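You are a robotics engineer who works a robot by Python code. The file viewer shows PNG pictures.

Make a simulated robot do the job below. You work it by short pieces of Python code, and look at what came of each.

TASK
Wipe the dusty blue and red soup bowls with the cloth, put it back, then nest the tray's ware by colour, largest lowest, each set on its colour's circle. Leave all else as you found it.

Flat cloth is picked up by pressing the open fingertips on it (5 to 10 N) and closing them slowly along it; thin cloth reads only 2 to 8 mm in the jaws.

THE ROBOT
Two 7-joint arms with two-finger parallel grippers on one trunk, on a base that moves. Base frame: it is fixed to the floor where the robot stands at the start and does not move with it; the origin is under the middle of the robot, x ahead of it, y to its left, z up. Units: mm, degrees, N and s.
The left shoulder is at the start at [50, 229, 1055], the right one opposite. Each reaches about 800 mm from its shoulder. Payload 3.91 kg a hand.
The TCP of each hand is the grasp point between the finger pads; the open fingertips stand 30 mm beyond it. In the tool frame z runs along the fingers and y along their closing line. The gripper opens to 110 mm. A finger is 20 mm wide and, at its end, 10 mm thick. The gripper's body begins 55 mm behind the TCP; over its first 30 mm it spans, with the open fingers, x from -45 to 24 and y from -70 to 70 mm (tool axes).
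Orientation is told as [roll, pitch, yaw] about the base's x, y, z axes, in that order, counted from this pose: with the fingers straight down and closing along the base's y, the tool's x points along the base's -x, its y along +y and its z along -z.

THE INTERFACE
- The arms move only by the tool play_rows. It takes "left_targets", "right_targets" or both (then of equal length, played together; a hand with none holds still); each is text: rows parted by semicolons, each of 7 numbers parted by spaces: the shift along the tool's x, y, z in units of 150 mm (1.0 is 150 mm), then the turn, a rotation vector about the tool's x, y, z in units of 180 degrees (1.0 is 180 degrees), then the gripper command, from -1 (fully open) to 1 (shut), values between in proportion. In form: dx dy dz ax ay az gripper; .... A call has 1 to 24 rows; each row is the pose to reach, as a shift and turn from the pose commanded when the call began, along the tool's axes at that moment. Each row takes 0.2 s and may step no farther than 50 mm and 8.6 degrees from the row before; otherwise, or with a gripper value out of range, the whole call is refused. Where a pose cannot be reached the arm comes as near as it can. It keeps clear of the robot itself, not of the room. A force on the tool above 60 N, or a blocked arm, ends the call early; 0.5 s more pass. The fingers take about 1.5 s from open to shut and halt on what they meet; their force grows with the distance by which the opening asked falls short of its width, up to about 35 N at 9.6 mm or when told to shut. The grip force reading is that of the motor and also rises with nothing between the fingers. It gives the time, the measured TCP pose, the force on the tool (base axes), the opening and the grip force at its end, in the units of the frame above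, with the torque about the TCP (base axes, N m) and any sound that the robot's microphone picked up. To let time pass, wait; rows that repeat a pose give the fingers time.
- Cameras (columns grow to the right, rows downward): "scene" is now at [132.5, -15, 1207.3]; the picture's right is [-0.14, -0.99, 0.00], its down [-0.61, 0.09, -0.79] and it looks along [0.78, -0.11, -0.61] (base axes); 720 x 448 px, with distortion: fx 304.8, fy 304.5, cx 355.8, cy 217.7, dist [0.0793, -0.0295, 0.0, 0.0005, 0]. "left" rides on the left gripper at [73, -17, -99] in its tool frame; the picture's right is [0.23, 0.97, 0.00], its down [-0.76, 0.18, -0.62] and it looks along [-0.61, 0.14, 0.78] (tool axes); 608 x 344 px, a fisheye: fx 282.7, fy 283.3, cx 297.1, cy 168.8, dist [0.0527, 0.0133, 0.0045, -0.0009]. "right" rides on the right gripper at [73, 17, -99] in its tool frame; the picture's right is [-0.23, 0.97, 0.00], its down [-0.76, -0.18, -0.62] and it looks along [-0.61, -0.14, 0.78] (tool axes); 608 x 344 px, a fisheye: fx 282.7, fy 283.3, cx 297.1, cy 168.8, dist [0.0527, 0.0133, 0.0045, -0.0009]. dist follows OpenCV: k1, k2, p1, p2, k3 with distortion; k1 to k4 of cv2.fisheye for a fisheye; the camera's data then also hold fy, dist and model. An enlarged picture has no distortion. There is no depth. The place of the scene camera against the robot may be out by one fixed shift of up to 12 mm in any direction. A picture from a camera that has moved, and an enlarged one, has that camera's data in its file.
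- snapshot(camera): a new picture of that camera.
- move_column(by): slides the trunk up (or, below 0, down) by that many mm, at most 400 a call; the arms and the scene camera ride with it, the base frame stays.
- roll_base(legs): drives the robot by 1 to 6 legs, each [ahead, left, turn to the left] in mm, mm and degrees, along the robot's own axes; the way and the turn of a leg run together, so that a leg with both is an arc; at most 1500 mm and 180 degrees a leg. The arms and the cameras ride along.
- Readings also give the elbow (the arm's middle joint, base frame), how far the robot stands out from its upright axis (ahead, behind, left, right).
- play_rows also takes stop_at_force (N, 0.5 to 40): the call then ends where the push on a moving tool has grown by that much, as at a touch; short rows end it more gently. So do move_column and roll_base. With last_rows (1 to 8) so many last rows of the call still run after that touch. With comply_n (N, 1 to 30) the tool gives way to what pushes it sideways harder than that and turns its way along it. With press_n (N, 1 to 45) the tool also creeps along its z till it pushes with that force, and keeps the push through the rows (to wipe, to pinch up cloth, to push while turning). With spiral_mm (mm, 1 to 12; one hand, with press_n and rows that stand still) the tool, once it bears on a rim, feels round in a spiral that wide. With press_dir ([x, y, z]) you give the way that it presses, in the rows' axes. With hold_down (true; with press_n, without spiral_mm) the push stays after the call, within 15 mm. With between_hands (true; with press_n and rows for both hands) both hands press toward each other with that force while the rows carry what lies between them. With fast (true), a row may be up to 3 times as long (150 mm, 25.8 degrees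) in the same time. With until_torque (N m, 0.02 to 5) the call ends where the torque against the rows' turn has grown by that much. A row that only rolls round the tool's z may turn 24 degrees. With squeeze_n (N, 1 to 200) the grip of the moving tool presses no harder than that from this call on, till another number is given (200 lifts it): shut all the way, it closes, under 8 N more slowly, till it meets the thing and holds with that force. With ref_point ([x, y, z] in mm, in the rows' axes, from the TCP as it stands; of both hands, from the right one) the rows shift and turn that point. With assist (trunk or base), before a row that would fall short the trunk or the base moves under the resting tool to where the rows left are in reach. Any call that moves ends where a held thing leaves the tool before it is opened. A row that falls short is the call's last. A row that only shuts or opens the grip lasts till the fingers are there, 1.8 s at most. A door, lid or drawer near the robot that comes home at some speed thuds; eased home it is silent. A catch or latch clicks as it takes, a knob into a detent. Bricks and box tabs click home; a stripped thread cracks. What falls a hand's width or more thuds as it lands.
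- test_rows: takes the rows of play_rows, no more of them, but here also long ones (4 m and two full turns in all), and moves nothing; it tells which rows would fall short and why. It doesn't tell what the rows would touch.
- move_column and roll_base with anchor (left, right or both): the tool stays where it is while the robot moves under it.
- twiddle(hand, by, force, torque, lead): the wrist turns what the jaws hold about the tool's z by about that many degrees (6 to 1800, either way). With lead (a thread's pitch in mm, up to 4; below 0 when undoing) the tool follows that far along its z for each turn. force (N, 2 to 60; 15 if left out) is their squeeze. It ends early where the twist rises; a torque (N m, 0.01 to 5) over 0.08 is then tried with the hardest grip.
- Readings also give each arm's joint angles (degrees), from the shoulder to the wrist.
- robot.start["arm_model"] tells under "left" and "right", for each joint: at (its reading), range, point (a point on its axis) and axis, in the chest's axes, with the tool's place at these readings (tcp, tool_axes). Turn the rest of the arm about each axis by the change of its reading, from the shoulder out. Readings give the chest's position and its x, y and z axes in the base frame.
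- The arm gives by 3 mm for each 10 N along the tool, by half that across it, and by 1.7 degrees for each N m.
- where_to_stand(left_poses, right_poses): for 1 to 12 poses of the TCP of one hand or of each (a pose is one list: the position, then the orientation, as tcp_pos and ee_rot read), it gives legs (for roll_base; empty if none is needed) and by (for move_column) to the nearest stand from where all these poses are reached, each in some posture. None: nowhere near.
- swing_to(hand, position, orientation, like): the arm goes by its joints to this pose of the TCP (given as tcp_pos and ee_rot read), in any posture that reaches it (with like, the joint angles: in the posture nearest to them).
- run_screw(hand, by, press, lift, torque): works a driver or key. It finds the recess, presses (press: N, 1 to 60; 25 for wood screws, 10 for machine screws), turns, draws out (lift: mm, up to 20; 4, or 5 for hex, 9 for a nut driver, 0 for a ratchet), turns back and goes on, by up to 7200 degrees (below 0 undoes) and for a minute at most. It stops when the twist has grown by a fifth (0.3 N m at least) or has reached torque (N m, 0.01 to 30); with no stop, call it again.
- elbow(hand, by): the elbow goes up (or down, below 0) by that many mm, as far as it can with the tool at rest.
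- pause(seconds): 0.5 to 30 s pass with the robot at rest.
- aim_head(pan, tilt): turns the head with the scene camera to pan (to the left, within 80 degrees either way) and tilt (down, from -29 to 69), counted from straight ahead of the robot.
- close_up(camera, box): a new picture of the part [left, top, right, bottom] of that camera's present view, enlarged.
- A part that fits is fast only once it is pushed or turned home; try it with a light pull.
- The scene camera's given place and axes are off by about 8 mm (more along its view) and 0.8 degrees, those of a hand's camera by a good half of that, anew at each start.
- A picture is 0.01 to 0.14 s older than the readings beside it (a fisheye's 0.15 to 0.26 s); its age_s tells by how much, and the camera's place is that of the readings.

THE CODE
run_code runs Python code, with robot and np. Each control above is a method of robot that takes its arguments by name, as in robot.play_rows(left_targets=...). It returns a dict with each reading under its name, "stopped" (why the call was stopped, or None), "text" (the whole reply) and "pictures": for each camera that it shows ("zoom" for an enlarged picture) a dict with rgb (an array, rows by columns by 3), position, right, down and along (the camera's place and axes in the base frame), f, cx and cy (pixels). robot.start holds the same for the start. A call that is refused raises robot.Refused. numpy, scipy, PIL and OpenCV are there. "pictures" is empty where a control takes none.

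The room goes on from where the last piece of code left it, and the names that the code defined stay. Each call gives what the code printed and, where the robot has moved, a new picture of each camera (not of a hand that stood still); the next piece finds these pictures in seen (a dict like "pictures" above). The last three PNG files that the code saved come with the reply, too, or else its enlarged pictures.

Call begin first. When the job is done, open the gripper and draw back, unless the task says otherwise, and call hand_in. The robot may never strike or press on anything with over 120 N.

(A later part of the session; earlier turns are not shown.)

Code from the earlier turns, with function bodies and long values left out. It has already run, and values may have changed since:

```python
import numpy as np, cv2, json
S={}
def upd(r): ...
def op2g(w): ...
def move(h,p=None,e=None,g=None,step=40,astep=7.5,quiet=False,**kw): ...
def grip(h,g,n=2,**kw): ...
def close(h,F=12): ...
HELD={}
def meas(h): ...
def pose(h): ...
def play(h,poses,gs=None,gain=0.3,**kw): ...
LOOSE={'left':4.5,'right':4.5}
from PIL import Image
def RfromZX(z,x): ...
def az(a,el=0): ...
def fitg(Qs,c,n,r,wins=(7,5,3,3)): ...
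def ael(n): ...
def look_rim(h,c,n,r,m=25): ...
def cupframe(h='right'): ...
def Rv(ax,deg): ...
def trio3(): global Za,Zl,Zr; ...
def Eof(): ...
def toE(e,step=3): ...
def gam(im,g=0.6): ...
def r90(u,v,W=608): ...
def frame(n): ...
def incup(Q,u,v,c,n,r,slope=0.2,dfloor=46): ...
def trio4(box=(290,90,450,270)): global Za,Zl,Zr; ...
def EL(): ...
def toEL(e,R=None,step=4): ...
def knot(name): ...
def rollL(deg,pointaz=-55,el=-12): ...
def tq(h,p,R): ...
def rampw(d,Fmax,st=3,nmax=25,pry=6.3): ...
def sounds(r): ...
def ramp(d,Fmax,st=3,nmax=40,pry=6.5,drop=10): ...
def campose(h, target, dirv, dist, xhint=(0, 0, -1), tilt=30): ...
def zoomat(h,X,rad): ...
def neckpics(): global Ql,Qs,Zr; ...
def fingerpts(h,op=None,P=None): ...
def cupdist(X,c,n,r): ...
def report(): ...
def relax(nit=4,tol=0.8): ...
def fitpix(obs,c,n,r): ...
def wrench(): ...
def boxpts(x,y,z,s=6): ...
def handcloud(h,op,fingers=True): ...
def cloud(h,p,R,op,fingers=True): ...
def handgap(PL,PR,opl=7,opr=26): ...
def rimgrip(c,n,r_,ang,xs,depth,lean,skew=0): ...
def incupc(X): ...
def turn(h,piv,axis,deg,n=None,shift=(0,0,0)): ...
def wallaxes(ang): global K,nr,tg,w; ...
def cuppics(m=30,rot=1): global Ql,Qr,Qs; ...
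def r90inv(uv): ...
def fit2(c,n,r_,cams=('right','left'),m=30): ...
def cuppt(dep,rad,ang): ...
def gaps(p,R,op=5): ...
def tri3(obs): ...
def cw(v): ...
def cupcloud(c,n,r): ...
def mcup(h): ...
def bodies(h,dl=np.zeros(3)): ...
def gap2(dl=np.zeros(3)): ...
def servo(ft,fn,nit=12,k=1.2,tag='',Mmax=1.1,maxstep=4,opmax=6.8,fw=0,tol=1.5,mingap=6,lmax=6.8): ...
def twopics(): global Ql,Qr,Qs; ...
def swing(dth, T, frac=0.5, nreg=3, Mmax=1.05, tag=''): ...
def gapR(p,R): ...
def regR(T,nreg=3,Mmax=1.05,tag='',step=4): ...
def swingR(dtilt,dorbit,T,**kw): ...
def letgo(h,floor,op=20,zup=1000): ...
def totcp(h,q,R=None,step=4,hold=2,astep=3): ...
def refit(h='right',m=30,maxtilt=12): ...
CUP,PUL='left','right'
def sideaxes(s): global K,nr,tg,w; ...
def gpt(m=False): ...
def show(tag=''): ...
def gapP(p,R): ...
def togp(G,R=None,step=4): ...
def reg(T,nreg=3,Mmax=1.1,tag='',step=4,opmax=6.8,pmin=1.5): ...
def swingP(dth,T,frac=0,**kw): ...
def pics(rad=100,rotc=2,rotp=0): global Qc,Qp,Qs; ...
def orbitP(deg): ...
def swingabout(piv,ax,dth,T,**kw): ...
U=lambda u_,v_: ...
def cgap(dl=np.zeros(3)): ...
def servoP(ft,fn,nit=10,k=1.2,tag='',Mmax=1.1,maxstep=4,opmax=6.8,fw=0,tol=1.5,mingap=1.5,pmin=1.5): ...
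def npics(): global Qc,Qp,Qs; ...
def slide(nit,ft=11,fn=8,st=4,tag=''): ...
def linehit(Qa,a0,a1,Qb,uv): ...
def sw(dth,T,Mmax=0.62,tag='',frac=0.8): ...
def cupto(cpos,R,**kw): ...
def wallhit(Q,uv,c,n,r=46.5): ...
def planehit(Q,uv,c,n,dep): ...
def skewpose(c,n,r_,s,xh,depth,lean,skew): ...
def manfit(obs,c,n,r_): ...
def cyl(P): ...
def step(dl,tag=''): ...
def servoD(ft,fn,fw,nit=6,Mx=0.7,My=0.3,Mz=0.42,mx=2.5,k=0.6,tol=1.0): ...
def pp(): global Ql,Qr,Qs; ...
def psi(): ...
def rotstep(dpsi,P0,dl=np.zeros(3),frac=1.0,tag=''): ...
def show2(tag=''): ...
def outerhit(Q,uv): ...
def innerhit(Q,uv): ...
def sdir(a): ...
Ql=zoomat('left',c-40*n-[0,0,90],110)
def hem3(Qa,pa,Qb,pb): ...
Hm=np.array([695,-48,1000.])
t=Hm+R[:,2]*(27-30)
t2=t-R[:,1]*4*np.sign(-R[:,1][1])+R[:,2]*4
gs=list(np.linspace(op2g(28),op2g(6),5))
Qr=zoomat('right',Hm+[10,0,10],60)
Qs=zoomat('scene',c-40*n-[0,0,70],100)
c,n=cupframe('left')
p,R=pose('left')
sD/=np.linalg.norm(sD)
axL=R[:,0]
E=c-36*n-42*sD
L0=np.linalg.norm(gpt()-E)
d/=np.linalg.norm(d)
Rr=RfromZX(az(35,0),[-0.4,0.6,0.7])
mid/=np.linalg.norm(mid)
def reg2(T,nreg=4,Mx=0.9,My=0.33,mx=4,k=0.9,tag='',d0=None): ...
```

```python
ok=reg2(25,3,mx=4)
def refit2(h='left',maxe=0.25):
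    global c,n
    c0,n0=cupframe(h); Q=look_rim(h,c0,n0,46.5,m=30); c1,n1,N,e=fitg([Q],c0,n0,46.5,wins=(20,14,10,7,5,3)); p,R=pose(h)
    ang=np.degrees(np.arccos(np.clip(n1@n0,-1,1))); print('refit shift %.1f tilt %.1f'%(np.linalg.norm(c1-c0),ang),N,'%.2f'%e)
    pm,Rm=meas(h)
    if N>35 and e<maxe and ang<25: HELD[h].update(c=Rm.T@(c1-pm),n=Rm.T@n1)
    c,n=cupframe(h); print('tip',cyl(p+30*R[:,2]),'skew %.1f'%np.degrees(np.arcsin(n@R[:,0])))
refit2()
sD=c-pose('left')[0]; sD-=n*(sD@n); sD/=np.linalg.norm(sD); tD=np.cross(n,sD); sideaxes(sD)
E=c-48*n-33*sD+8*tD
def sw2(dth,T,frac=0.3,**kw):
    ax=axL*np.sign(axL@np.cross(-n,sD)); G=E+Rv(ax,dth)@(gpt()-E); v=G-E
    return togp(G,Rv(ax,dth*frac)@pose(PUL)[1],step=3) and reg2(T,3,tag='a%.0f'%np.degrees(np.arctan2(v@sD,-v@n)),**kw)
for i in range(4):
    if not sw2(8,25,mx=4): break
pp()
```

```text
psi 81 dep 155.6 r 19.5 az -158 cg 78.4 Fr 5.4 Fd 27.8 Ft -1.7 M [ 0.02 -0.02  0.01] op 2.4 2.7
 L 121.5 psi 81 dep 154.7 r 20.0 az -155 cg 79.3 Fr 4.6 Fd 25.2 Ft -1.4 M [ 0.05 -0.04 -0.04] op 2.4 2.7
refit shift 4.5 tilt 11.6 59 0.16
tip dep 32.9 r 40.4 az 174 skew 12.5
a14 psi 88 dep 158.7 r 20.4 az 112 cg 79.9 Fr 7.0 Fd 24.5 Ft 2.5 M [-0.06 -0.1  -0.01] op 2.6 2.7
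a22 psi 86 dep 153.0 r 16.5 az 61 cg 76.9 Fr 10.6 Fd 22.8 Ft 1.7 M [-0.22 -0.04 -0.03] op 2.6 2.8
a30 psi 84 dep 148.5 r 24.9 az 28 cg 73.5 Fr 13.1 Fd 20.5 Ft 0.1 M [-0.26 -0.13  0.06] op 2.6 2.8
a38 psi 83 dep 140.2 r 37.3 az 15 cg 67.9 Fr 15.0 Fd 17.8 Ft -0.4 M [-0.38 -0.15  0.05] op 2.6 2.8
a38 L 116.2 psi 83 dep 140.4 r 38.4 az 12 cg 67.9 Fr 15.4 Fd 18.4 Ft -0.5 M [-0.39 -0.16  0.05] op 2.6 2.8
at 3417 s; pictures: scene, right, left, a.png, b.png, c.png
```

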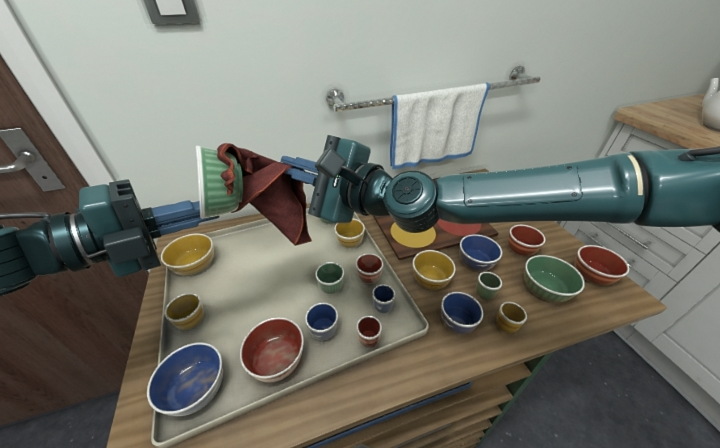

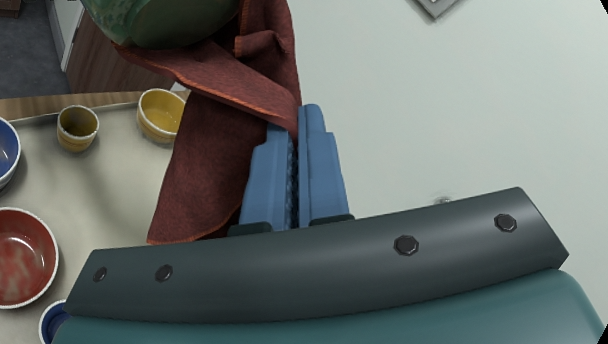

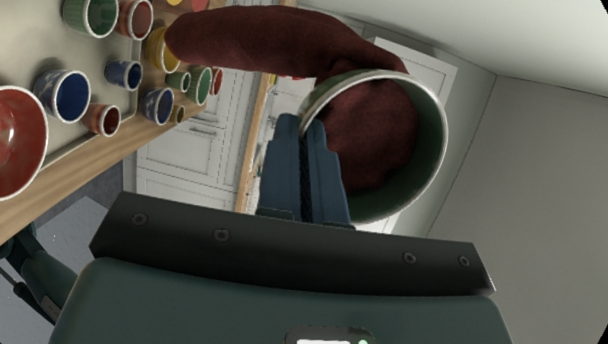

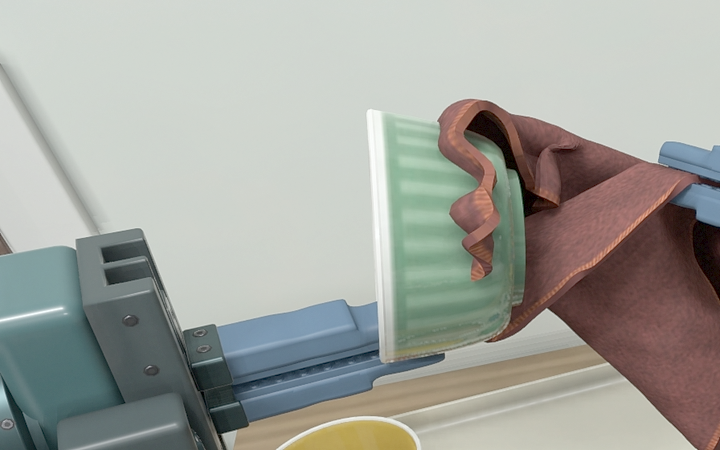

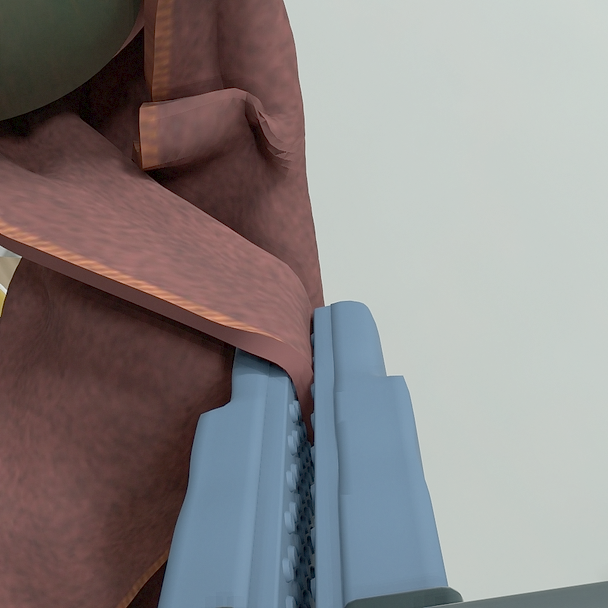

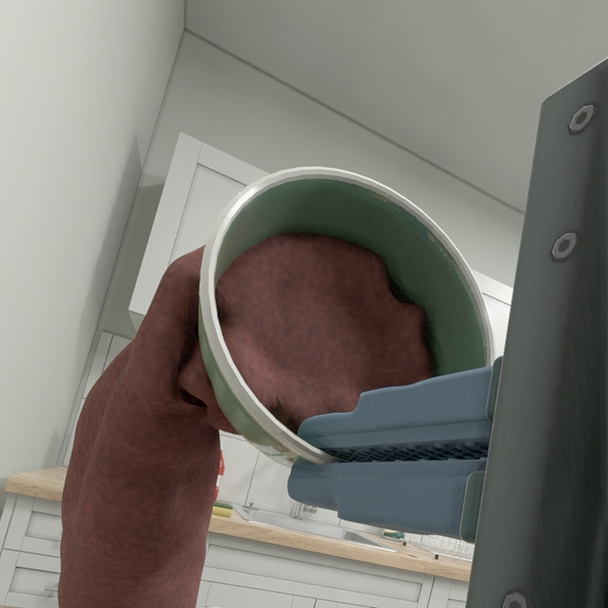

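```python
def refit2(h='left',maxe=0.25):
    global c,n
    c0,n0=cupframe(h); Q=look_rim(h,c0,n0,46.5,m=30); c1,n1,N,e=fitg([Q],c0,n0,46.5,wins=(20,14,10,7,5,3)); p,R=pose(h)
    ang=np.degrees(np.arccos(np.clip(n1@n0,-1,1))); print('refit shift %.1f tilt %.1f'%(np.linalg.norm(c1-c0),ang),N,'%.2f'%e)
    if N>35 and e<maxe and ang<25: HELD[h].update(c=R.T@(c1-p),n=R.T@n1)
    c,n=cupframe(h); print('tip',cyl(p+30*R[:,2]),'skew %.1f'%np.degrees(np.arcsin(n@R[:,0])))
refit2()
for i in range(3):
    if not sw2(8,26,mx=4): break
reg2(26,4)
pp()
```

```text
refit shift 10.4 tilt 1.6 56 0.14
tip dep 22.0 r 43.3 az 168 skew 13.5
a45 psi 82 dep 122.3 r 44.5 az 15 cg 49.5 Fr 18.0 Fd 16.7 Ft -1.6 M [-0.54 -0.15  0.04] op 2.6 2.9
a45 L 116.1 psi 82 dep 123.1 r 43.8 az 14 cg 50.3 Fr 18.4 Fd 17.2 Ft -1.5 M [-0.57 -0.15  0.05] op 2.6 2.9
a53 psi 80 dep 110.5 r 54.4 az 8 cg 41.2 Fr 21.0 Fd 13.9 Ft -2.4 M [-0.74 -0.13  0.09] op 2.7 3.0
a60 psi 79 dep 98.1 r 62.7 az 3 cg 31.0 Fr 22.6 Fd 10.4 Ft -3.1 M [-0.86 -0.17  0.07] op 2.9 2.9
 psi 79 dep 98.1 r 62.7 az 3 cg 31.0 Fr 22.2 Fd 10.6 Ft -3.2 M [-0.84 -0.17  0.08] op 2.9 2.9
 L 117.5 psi 79 dep 98.1 r 64.5 az 2 cg 31.0 Fr 23.4 Fd 11.0 Ft -3.7 M [-0.83 -0.14  0.07] op 3.3 3.1
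at 3430 s; pictures: scene, right, left, a.png, b.png, c.png
```

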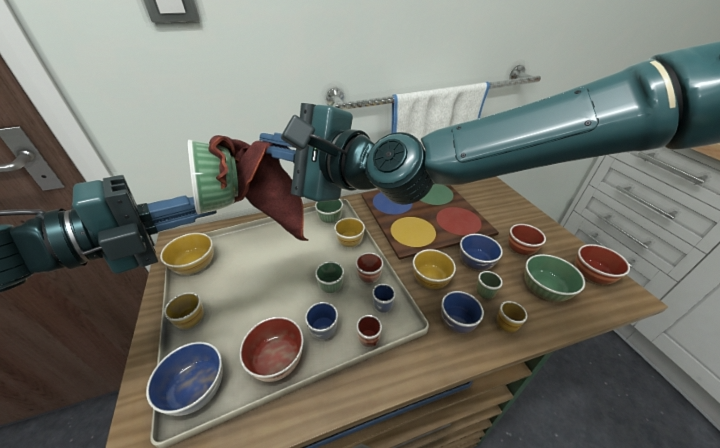

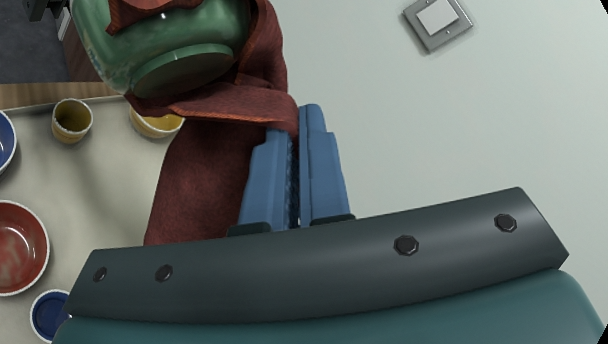

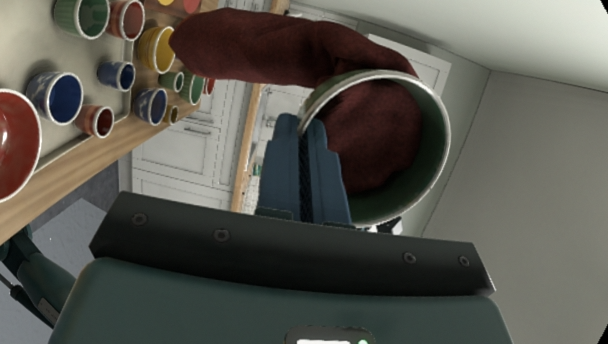

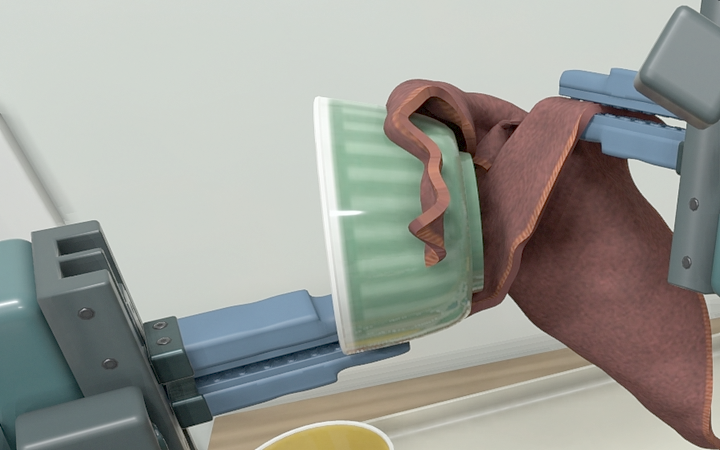

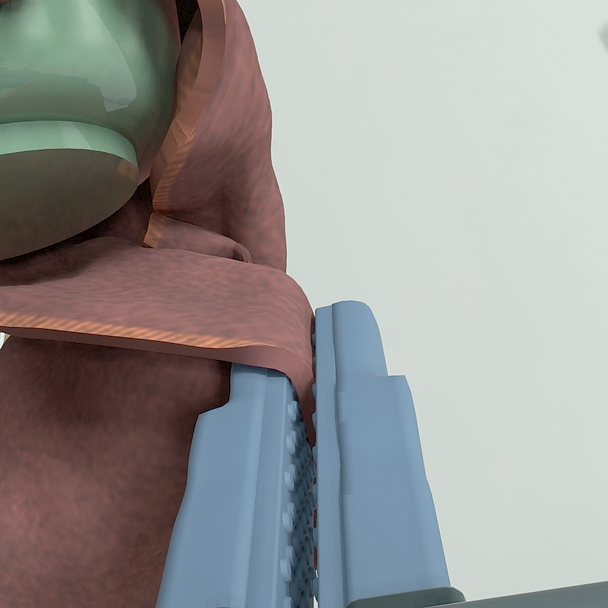

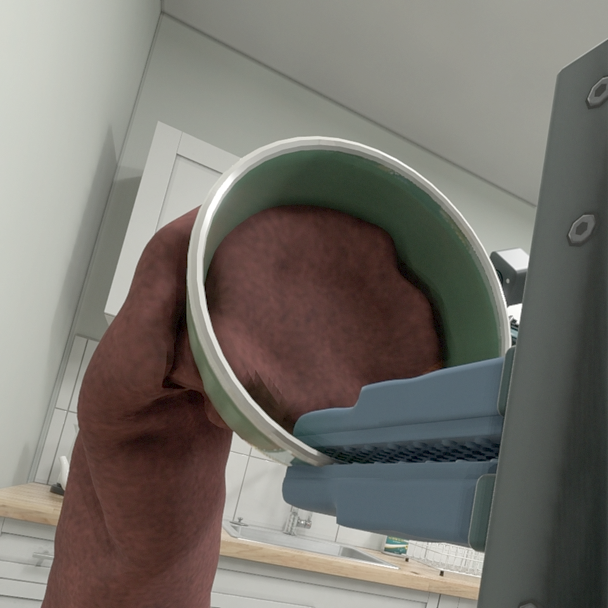

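```python
v=gpt()-E; togp(E+v*0.72,step=3); show2('slack'); refit2()
pl,Rl=pose('left'); sD=c-pl; sD-=n*(sD@n); sD/=np.linalg.norm(sD); tD=np.cross(n,sD); sideaxes(sD)
Pc=c-54*n-20*sD
Rr=RfromZX(az(55,-5),[-0.2,0.2,1]); t=Pc-16*n-30*Rr[:,2]
print(ael(n),Pc,cupdist(cloud('right',t,Rr,3),c,n,46.5)[0].min())
p,R=pose('right'); r=totcp('right',(p+t)/2-20*n,Rv([0,0,1],0)@Rr,step=4); show2(); r=totcp('right',t,Rr,step=4); show2()
pp()
```

```text
slack psi 79 dep 85.0 r 45.1 az 8 cg 20.4 Fr 4.3 Fd 2.0 Ft -0.8 M [-0.17 -0.01  0.05] op 2.5 2.7
refit shift 0.5 tilt 0.5 54 0.14
tip dep 22.5 r 42.8 az 168 skew 13.1
[91.4 14.8] [ 688.24  -51.6  1087.54] 8.001560870780011
 psi 74 dep 102.6 r 19.8 az -5 cg 32.3 Fr 0.7 Fd 1.1 Ft -0.8 M [ 0.02 -0.03  0.02] op 2.5 2.7
 psi 74 dep 79.5 r 17.5 az -141 cg 9.6 Fr -0.7 Fd -0.2 Ft 0.1 M [ 0.07  0.02 -0.02] op 2.8 2.7
at 3443 s; pictures: scene, right, left, a.png, b.png, c.png
```

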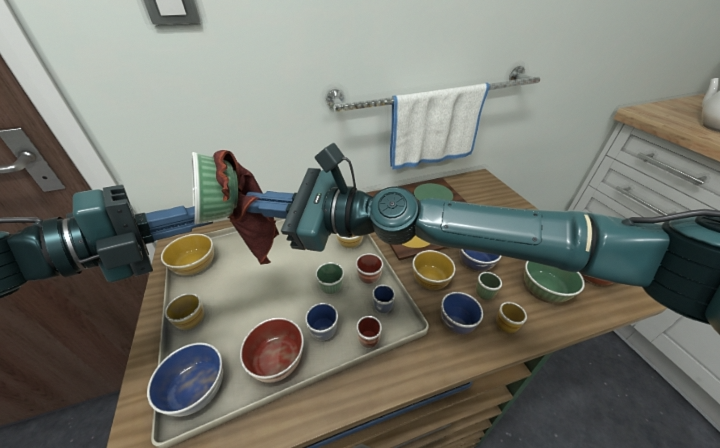

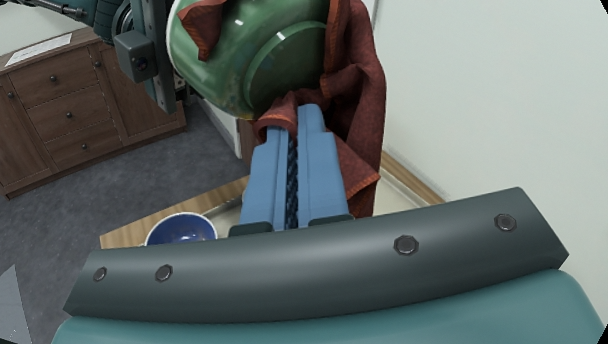

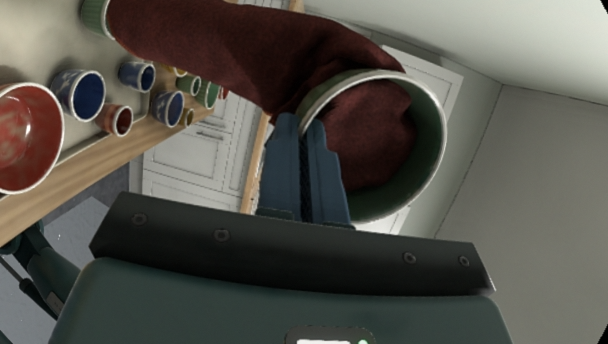

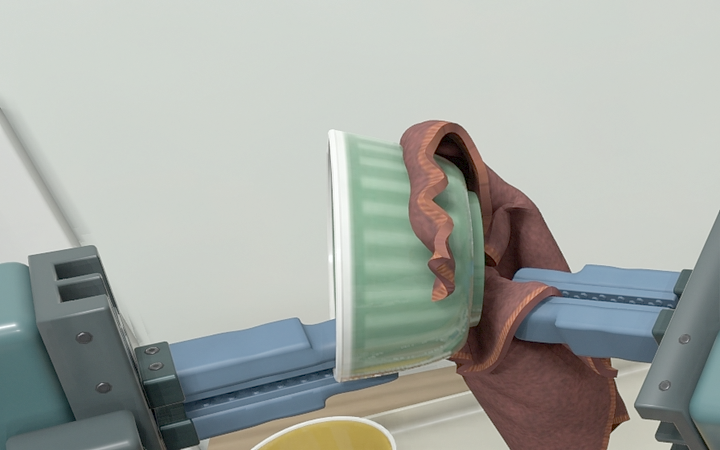

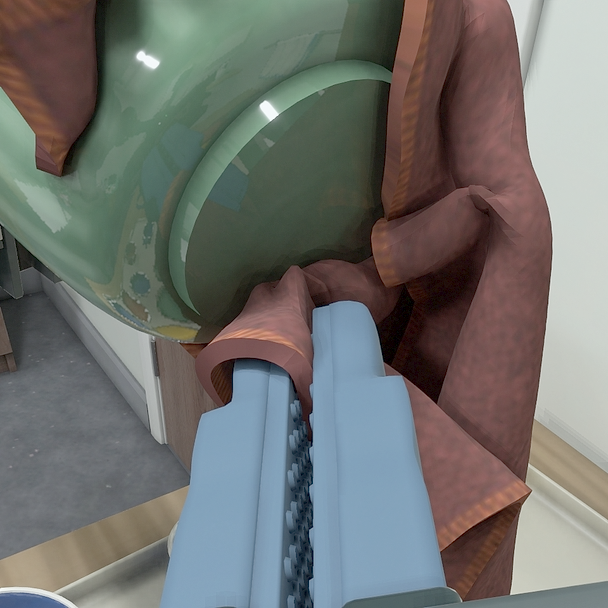

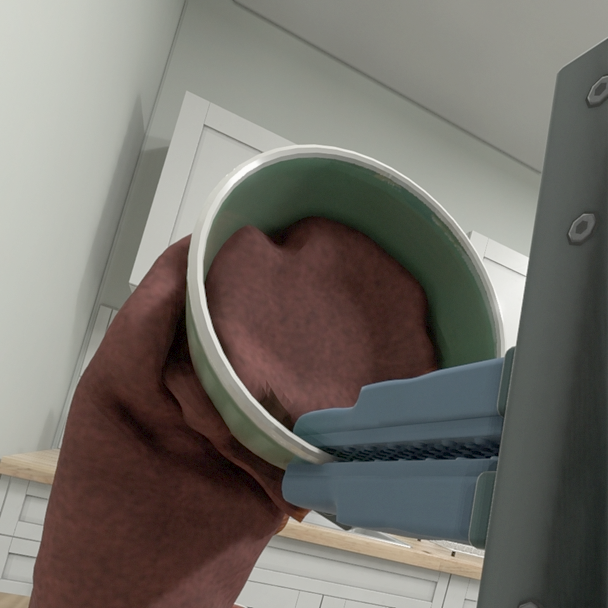

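```python
pl,Rl=pose('left'); p,R=pose('right'); r=totcp('right',p+tD*16-sD*4,R,step=3); print(cyl(pose('right')[0]+30*R[:,2]))
for i in range(6):
    p,R=pose('right'); play('right',[(p+n*2.5,R)]*2,gain=0); f,M=show2()
    if f@n>1.5: break
grip('left',1.0,n=2,squeeze_n=7); print(S['left_grasp_force'],S['left_opening'])
dirn=-Rl[:,2]+0.25*tD
for i in range(9):
    p,R=pose('right'); play('right',[(p+dirn*2.5,R)]*2,gain=0); f,M=show2()
    if np.linalg.norm(f)>13: break
refit2(); pp()
```

```text
dep 70.0 r 28.8 az 146
 psi 74 dep 77.2 r 18.1 az 163 cg 6.1 Fr -0.5 Fd -0.4 Ft 0.2 M [0.08 0.01 0.02] op 2.8 2.7
 psi 74 dep 74.4 r 17.8 az 164 cg 3.6 Fr -0.8 Fd -1.6 Ft -0.3 M [0.02 0.01 0.01] op 2.8 2.7
9.0 3.0
 psi 74 dep 72.2 r 17.9 az 167 cg 2.1 Fr -0.9 Fd -2.8 Ft -0.4 M [ 0.01 -0.   -0.  ] op 3.0 2.7
 psi 74 dep 72.1 r 17.3 az 165 cg 2.5 Fr -0.7 Fd -3.7 Ft -0.9 M [-0.02  0.01 -0.02] op 3.0 2.7
 psi 74 dep 71.4 r 17.6 az 163 cg 2.8 Fr -1.4 Fd -5.3 Ft -1.0 M [-0.01  0.01 -0.01] op 3.0 2.7
 psi 74 dep 69.1 r 19.2 az 159 cg 1.3 Fr -1.8 Fd -7.5 Ft -1.3 M [-0.04 -0.    0.01] op 3.1 2.7
 psi 74 dep 67.0 r 18.1 az 160 cg -0.6 Fr -1.5 Fd -7.9 Ft -1.3 M [-0.09  0.05 -0.02] op 3.1 2.7
 psi 74 dep 65.7 r 20.0 az 158 cg 0.2 Fr -1.9 Fd -9.3 Ft -1.4 M [-0.12 -0.   -0.03] op 3.1 2.7
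 psi 74 dep 63.8 r 19.4 az 157 cg -2.3 Fr -2.6 Fd -11.8 Ft -1.6 M [-0.15 -0.02  0.02] op 3.1 2.7
 psi 74 dep 58.3 r 19.7 az 160 cg -9.8 Fr -0.9 Fd -6.9 Ft -1.2 M [-0.09  0.01  0.03] op 3.1 2.7
 psi 74 dep 57.2 r 20.2 az 158 cg -9.6 Fr -1.9 Fd -9.8 Ft -0.8 M [-0.14  0.07 -0.  ] op 3.1 2.7
refit shift 13.3 tilt 80.7 52 0.04
tip dep 22.5 r 42.8 az 171 skew 13.1
at 3464 s; pictures: scene, right, left, a.png, b.png, c.png
```

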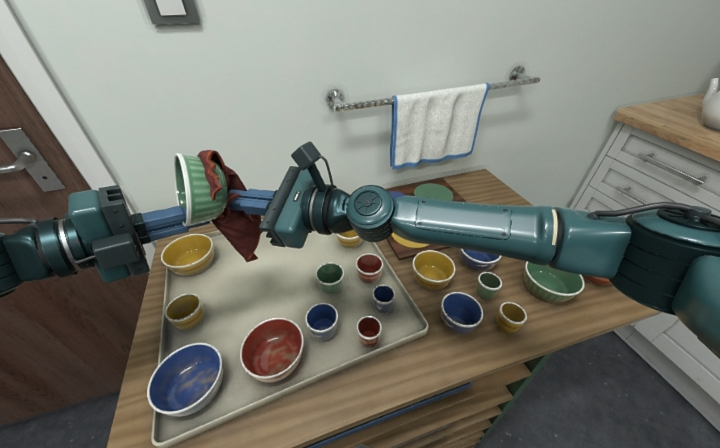

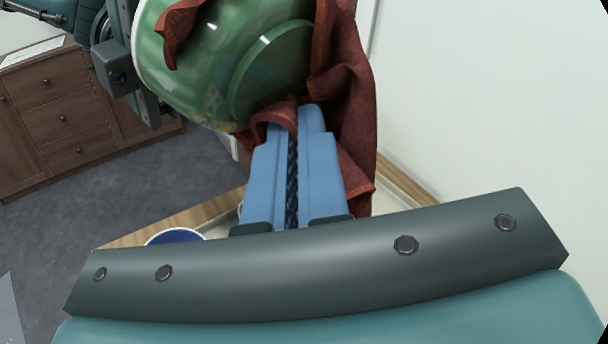

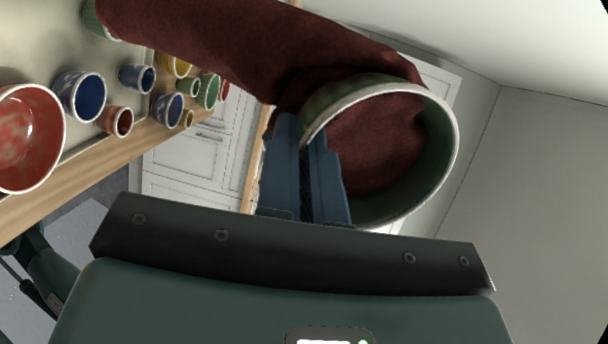

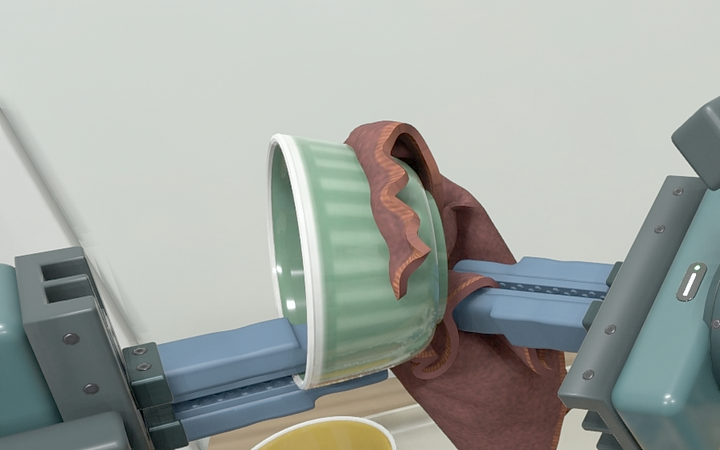

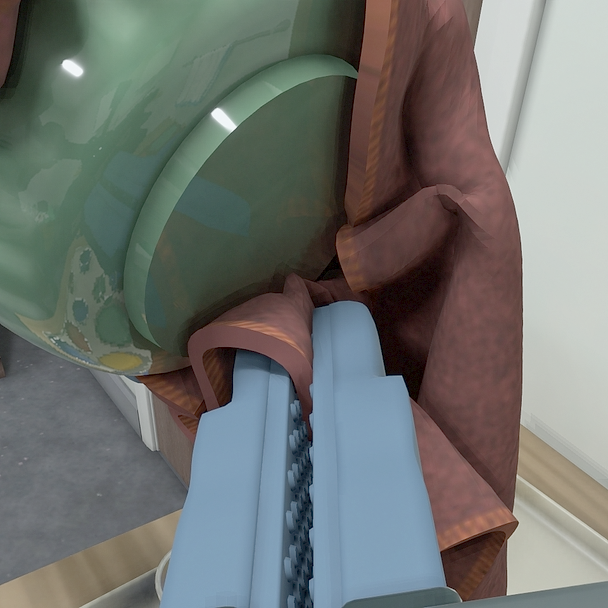

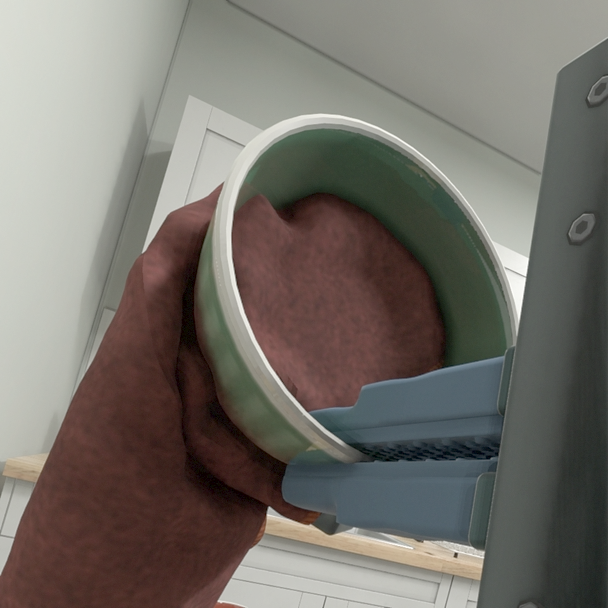

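```python
def setguess(depth,skew,lean=None):
    pl,Rl=pose('left'); Hh=HELD['left']; n0=Hh['n'].copy(); lean=np.degrees(np.arctan2(n0[1],-n0[2])) if lean is None else lean
    sk=np.radians(skew); le=np.radians(lean); n1=np.array([np.sin(sk),np.cos(sk)*np.sin(le),-np.cos(sk)*np.cos(le)])
    s_=np.array([0,np.sign(Hh['c'][1]),0.]); s_-=n1*(s_@n1); s_/=np.linalg.norm(s_)
    Hh['n']=n1; Hh['c']=np.array([0,0,30-depth])+46.5*s_
setguess(31,0); refit2()
if -(pose('left')[0]+30*pose('left')[1][:,2]-c)@n<35:
    for i in range(3):
        p,R=pose('right'); play('right',[(p-Rl[:,2]*2.2,R)]*2,gain=0); f,M=show2()
        if np.linalg.norm(f)>14: break
grip('left',1.0,n=3,squeeze_n=200); print(S['left_grasp_force'],S['left_opening'])
p,R=pose('right'); totcp('right',p-n*25,R,step=3); setguess(35,0); refit2(); show2(); pp()
```

```text
refit shift 3.8 tilt 3.8 53 0.05
tip dep 35.3 r 39.3 az 176 skew 3.2
35.2 2.9
refit shift 4.2 tilt 3.5 52 0.07
tip dep 37.8 r 37.2 az 177 skew 3.3
 psi 71 dep 91.8 r 12.5 az -162 cg 20.3 Fr -0.8 Fd 0.5 Ft 0.3 M [ 0.08  0.02 -0.03] op 2.6 2.7
at 3468 s; pictures: scene, right, left, a.png, b.png, c.png
```

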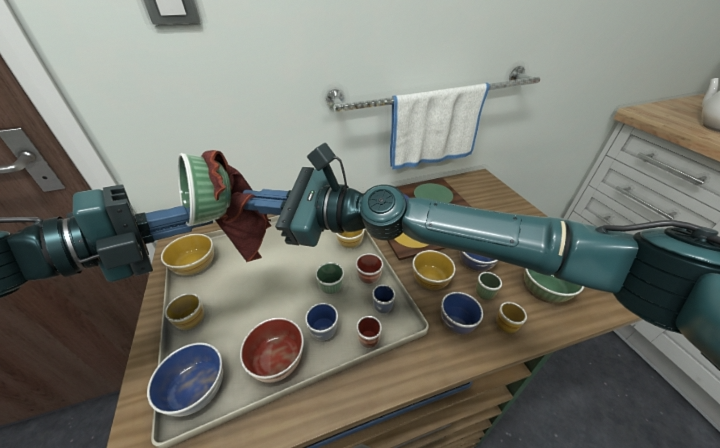

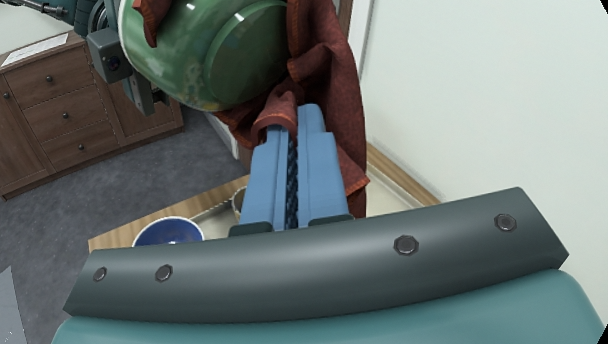

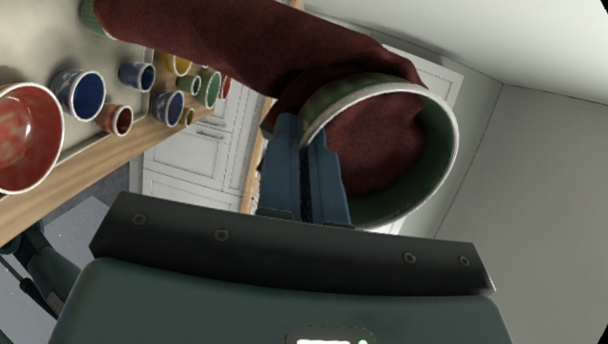

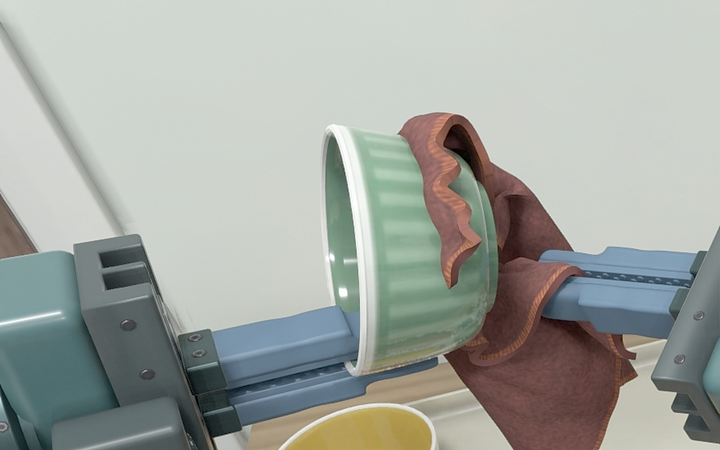

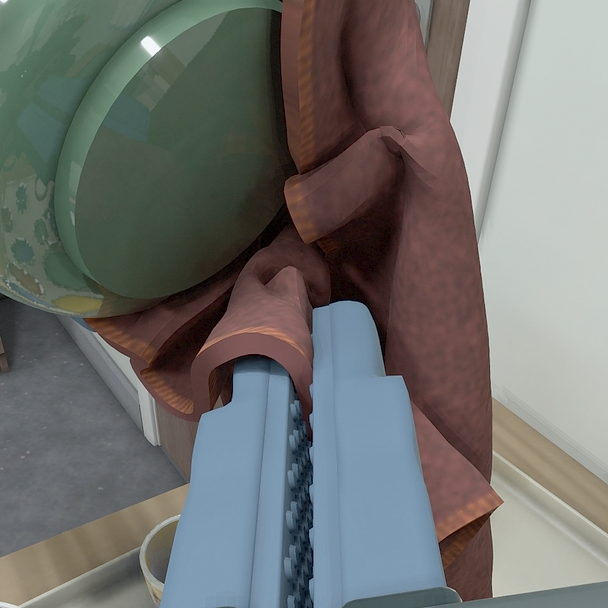

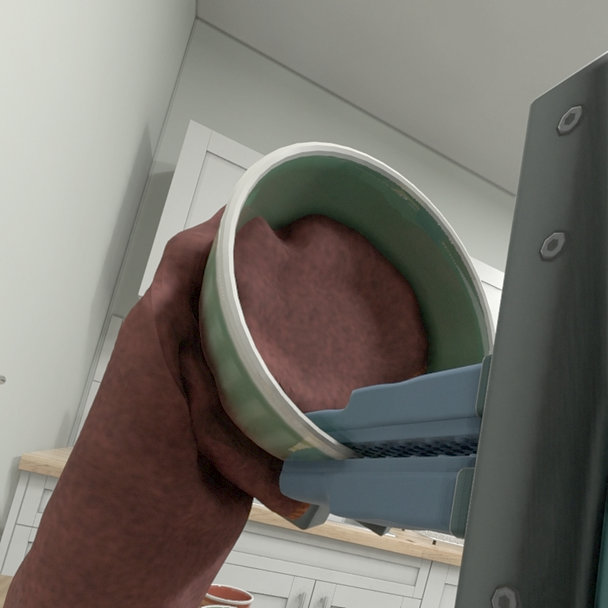

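```python
pl,Rl=pose('left'); sD=c-pl; sD-=n*(sD@n); sD/=np.linalg.norm(sD); tD=np.cross(n,sD); sideaxes(sD)
E=c-46*n-34*sD
def pdir(a,phi): a,phi=np.radians([a,phi]); return -n*np.cos(a)+np.sin(a)*(np.cos(phi)*tD+np.sin(phi)*sD)
Rr=RfromZX(az(50,-5),[-0.2,0.2,1])
togp(E+pdir(25,10)*70,Rr,step=5); togp(E+pdir(45,10)*88,Rr,step=5)
ok=reg2(8,6,My=0.45,mx=5) and reg2(14,5,My=0.45) and reg2(20,6,My=0.45)
pp(); print(S['right_joint angles'])
```

```text
psi 67 dep 109.8 r 64.3 az 111 cg 38.2 Fr -0.6 Fd 0.0 Ft 0.4 M [ 0.06 -0.02 -0.02] op 2.6 2.7
 L 91.2 psi 67 dep 112.2 r 65.8 az 110 cg 40.8 Fr 0.0 Fd 1.7 Ft 1.6 M [ 0.05  0.06 -0.02] op 2.6 2.7
 L 95.5 psi 67 dep 114.7 r 69.5 az 109 cg 43.1 Fr 0.6 Fd 3.4 Ft 3.8 M [ 0.06  0.11 -0.01] op 2.6 2.4
 L 98.2 psi 67 dep 115.4 r 72.0 az 108 cg 42.7 Fr 0.9 Fd 4.5 Ft 5.4 M [ 0.04  0.15 -0.04] op 2.6 2.4
 psi 67 dep 115.4 r 72.0 az 108 cg 42.7 Fr 0.8 Fd 4.9 Ft 5.6 M [0.05 0.15 0.01] op 2.6 2.4
 L 99.2 psi 67 dep 115.6 r 73.6 az 107 cg 43.1 Fr 1.2 Fd 6.5 Ft 7.0 M [ 0.02  0.26 -0.03] op 2.6 2.4
 L 102.4 psi 67 dep 118.0 r 75.5 az 107 cg 46.0 Fr 1.5 Fd 7.8 Ft 8.8 M [ 0.07  0.3  -0.01] op 2.6 2.4
 L 103.2 psi 67 dep 116.9 r 77.2 az 107 cg 44.8 Fr 1.9 Fd 8.3 Ft 9.7 M [ 0.06  0.27 -0.04] op 2.6 2.6
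 psi 67 dep 116.9 r 77.2 az 107 cg 44.8 Fr 1.7 Fd 8.4 Ft 9.6 M [ 0.07  0.29 -0.06] op 2.6 2.6
 L 106.2 psi 67 dep 120.0 r 78.7 az 107 cg 46.0 Fr 2.3 Fd 10.6 Ft 11.7 M [ 0.1   0.37 -0.02] op 2.6 2.5
 L 107.6 psi 67 dep 120.0 r 81.0 az 106 cg 47.5 Fr 2.3 Fd 11.5 Ft 13.2 M [ 0.09  0.31 -0.04] op 2.6 2.6
 L 110.4 psi 67 dep 124.2 r 82.4 az 105 cg 49.8 Fr 1.5 Fd 10.6 Ft 11.2 M [ 0.14  0.13 -0.08] op 2.6 2.5
 L 116.1 psi 67 dep 124.5 r 85.2 az 103 cg 50.0 Fr 1.6 Fd 12.0 Ft 12.1 M [ 0.17  0.09 -0.13] op 2.6 2.4
 L 118.2 psi 67 dep 127.2 r 87.6 az 103 cg 52.3 Fr 1.2 Fd 12.4 Ft 11.8 M [ 0.18  0.09 -0.13] op 2.6 2.4
 L 118.6 psi 67 dep 126.8 r 87.9 az 103 cg 52.0 Fr 1.3 Fd 13.3 Ft 12.7 M [ 0.21  0.07 -0.14] op 2.6 2.4
[62.8, 3.0, -69.3, 58.0, 133.6, -22.6, 86.6]
at 3495 s; pictures: scene, right, left, a.png, b.png, c.png
```

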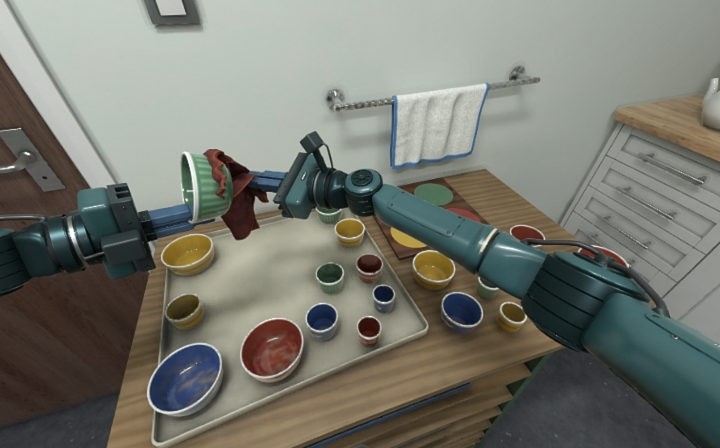

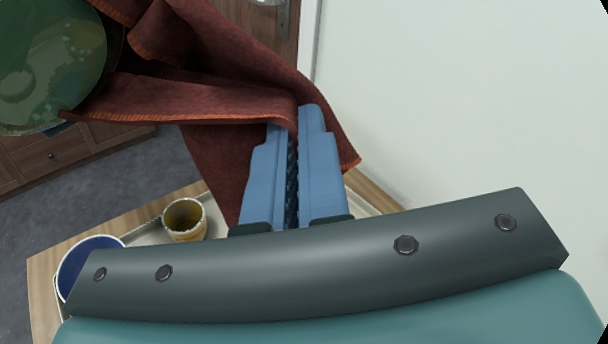

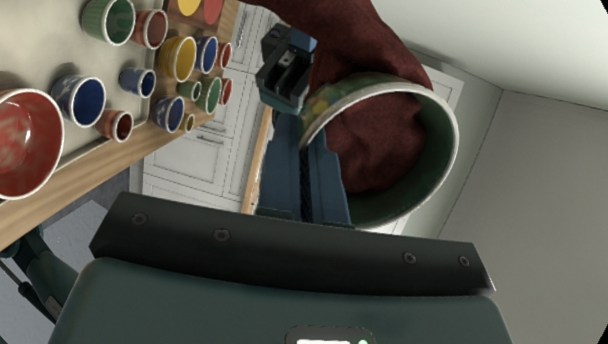

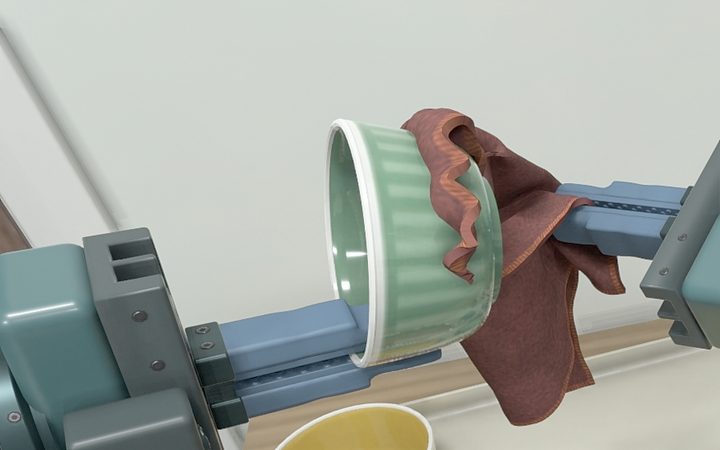

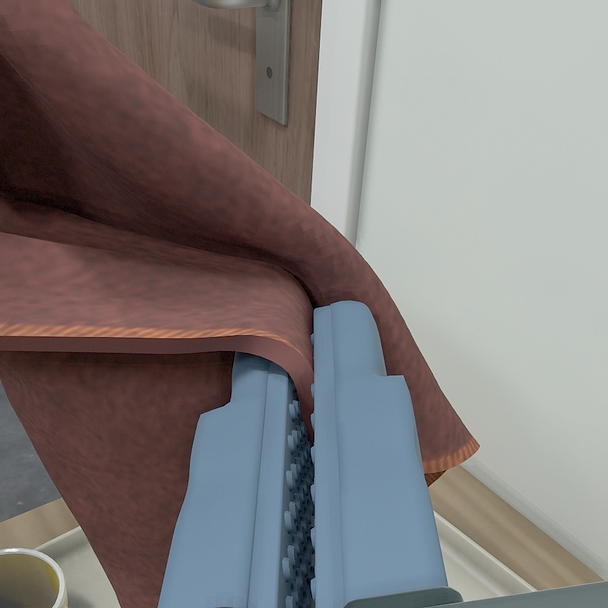

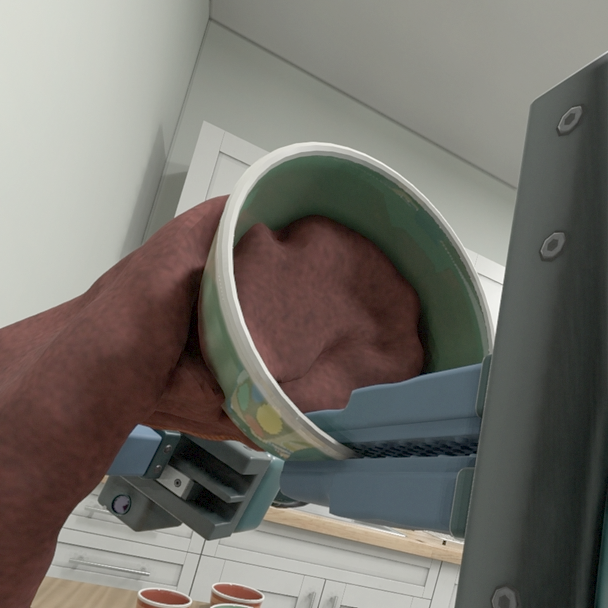

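```python
def setE(th,r_=34,dep=46):
    global E; th=np.radians(th); E=c-dep*n+r_*(-np.cos(th)*sD+np.sin(th)*tD)
def aim(a,phi,T,nreg=4,back=0,R=None,**kw):
    L=np.linalg.norm(gpt()-E)-back; d0=(gpt()-E)/np.linalg.norm(gpt()-E); d1=pdir(a,phi); m=int(np.ceil(np.degrees(np.arccos(np.clip(d0@d1,-1,1)))/9))
    for i in range(1,m+1):
        d=d0+(d1-d0)*i/m; d/=np.linalg.norm(d); L=np.linalg.norm(gpt()-E)-back
        if not togp(E+d*L,R if i==m else None,step=3): return False
        if not reg2(T,nreg if i==m else 2,tag='a%d ph%d'%(a,phi),**kw): return False
    return True
setE(25)
ok=aim(56,25,21,nreg=6,My=0.45,Mx=1.0)
if ok: setE(35); ok=aim(60,42,22,nreg=6,My=0.45,Mx=1.0)
def pp():
    global Qs,Qr,Ql
    c,n=cupframe(CUP); Qs=zoomat('scene',c-35*n+15*sD,95); Image.fromarray(gam(Qs['rgb'])).save('a.png')
    Qr=zoomat(PUL,(c-45*n)*0.7+gpt()*0.3,70); Image.fromarray(gam(Qr['rgb'])).save('b.png')
    Ql=look_rim(CUP,c,n,46.5,m=30); Image.fromarray(gam(np.ascontiguousarray(np.rot90(Ql['rgb'],1)))).save('c.png')
pp(); print(S['right_joint angles'])
```

```text
a56 ph25 psi 67 dep 121.3 r 90.6 az 97 cg 49.3 Fr 2.7 Fd 11.9 Ft 13.1 M [ 0.15  0.16 -0.1 ] op 2.6 2.5
a56 ph25 L 110.0 psi 67 dep 121.8 r 91.8 az 96 cg 49.4 Fr 3.3 Fd 13.1 Ft 14.7 M [ 0.19  0.12 -0.17] op 2.6 2.7
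a56 ph25 psi 67 dep 115.6 r 95.7 az 91 cg 47.2 Fr 5.2 Fd 11.7 Ft 15.8 M [ 0.1   0.2  -0.12] op 2.6 3.1
a56 ph25 psi 67 dep 106.6 r 99.8 az 86 cg 39.7 Fr 7.1 Fd 10.0 Ft 16.8 M [-0.01  0.2  -0.07] op 2.6 3.5
a60 ph42 psi 67 dep 102.4 r 96.1 az 78 cg 35.9 Fr 9.4 Fd 9.3 Ft 15.8 M [-0.13  0.21  0.  ] op 2.6 3.6
a60 ph42 L 108.0 psi 67 dep 103.7 r 99.2 az 78 cg 37.0 Fr 10.0 Fd 9.5 Ft 16.4 M [-0.08  0.28  0.03] op 2.6 3.4
a60 ph42 psi 67 dep 98.9 r 93.1 az 69 cg 32.8 Fr 12.3 Fd 8.0 Ft 14.5 M [-0.15  0.21  0.06] op 2.5 3.2
a60 ph42 L 107.9 psi 67 dep 99.6 r 96.6 az 70 cg 33.2 Fr 12.7 Fd 8.7 Ft 15.4 M [-0.15  0.25  0.08] op 2.5 3.4
[72.4, 3.9, -75.5, 61.3, 131.8, -19.4, 99.7]
at 3514 s; pictures: scene, right, left, a.png, b.png, c.png
```

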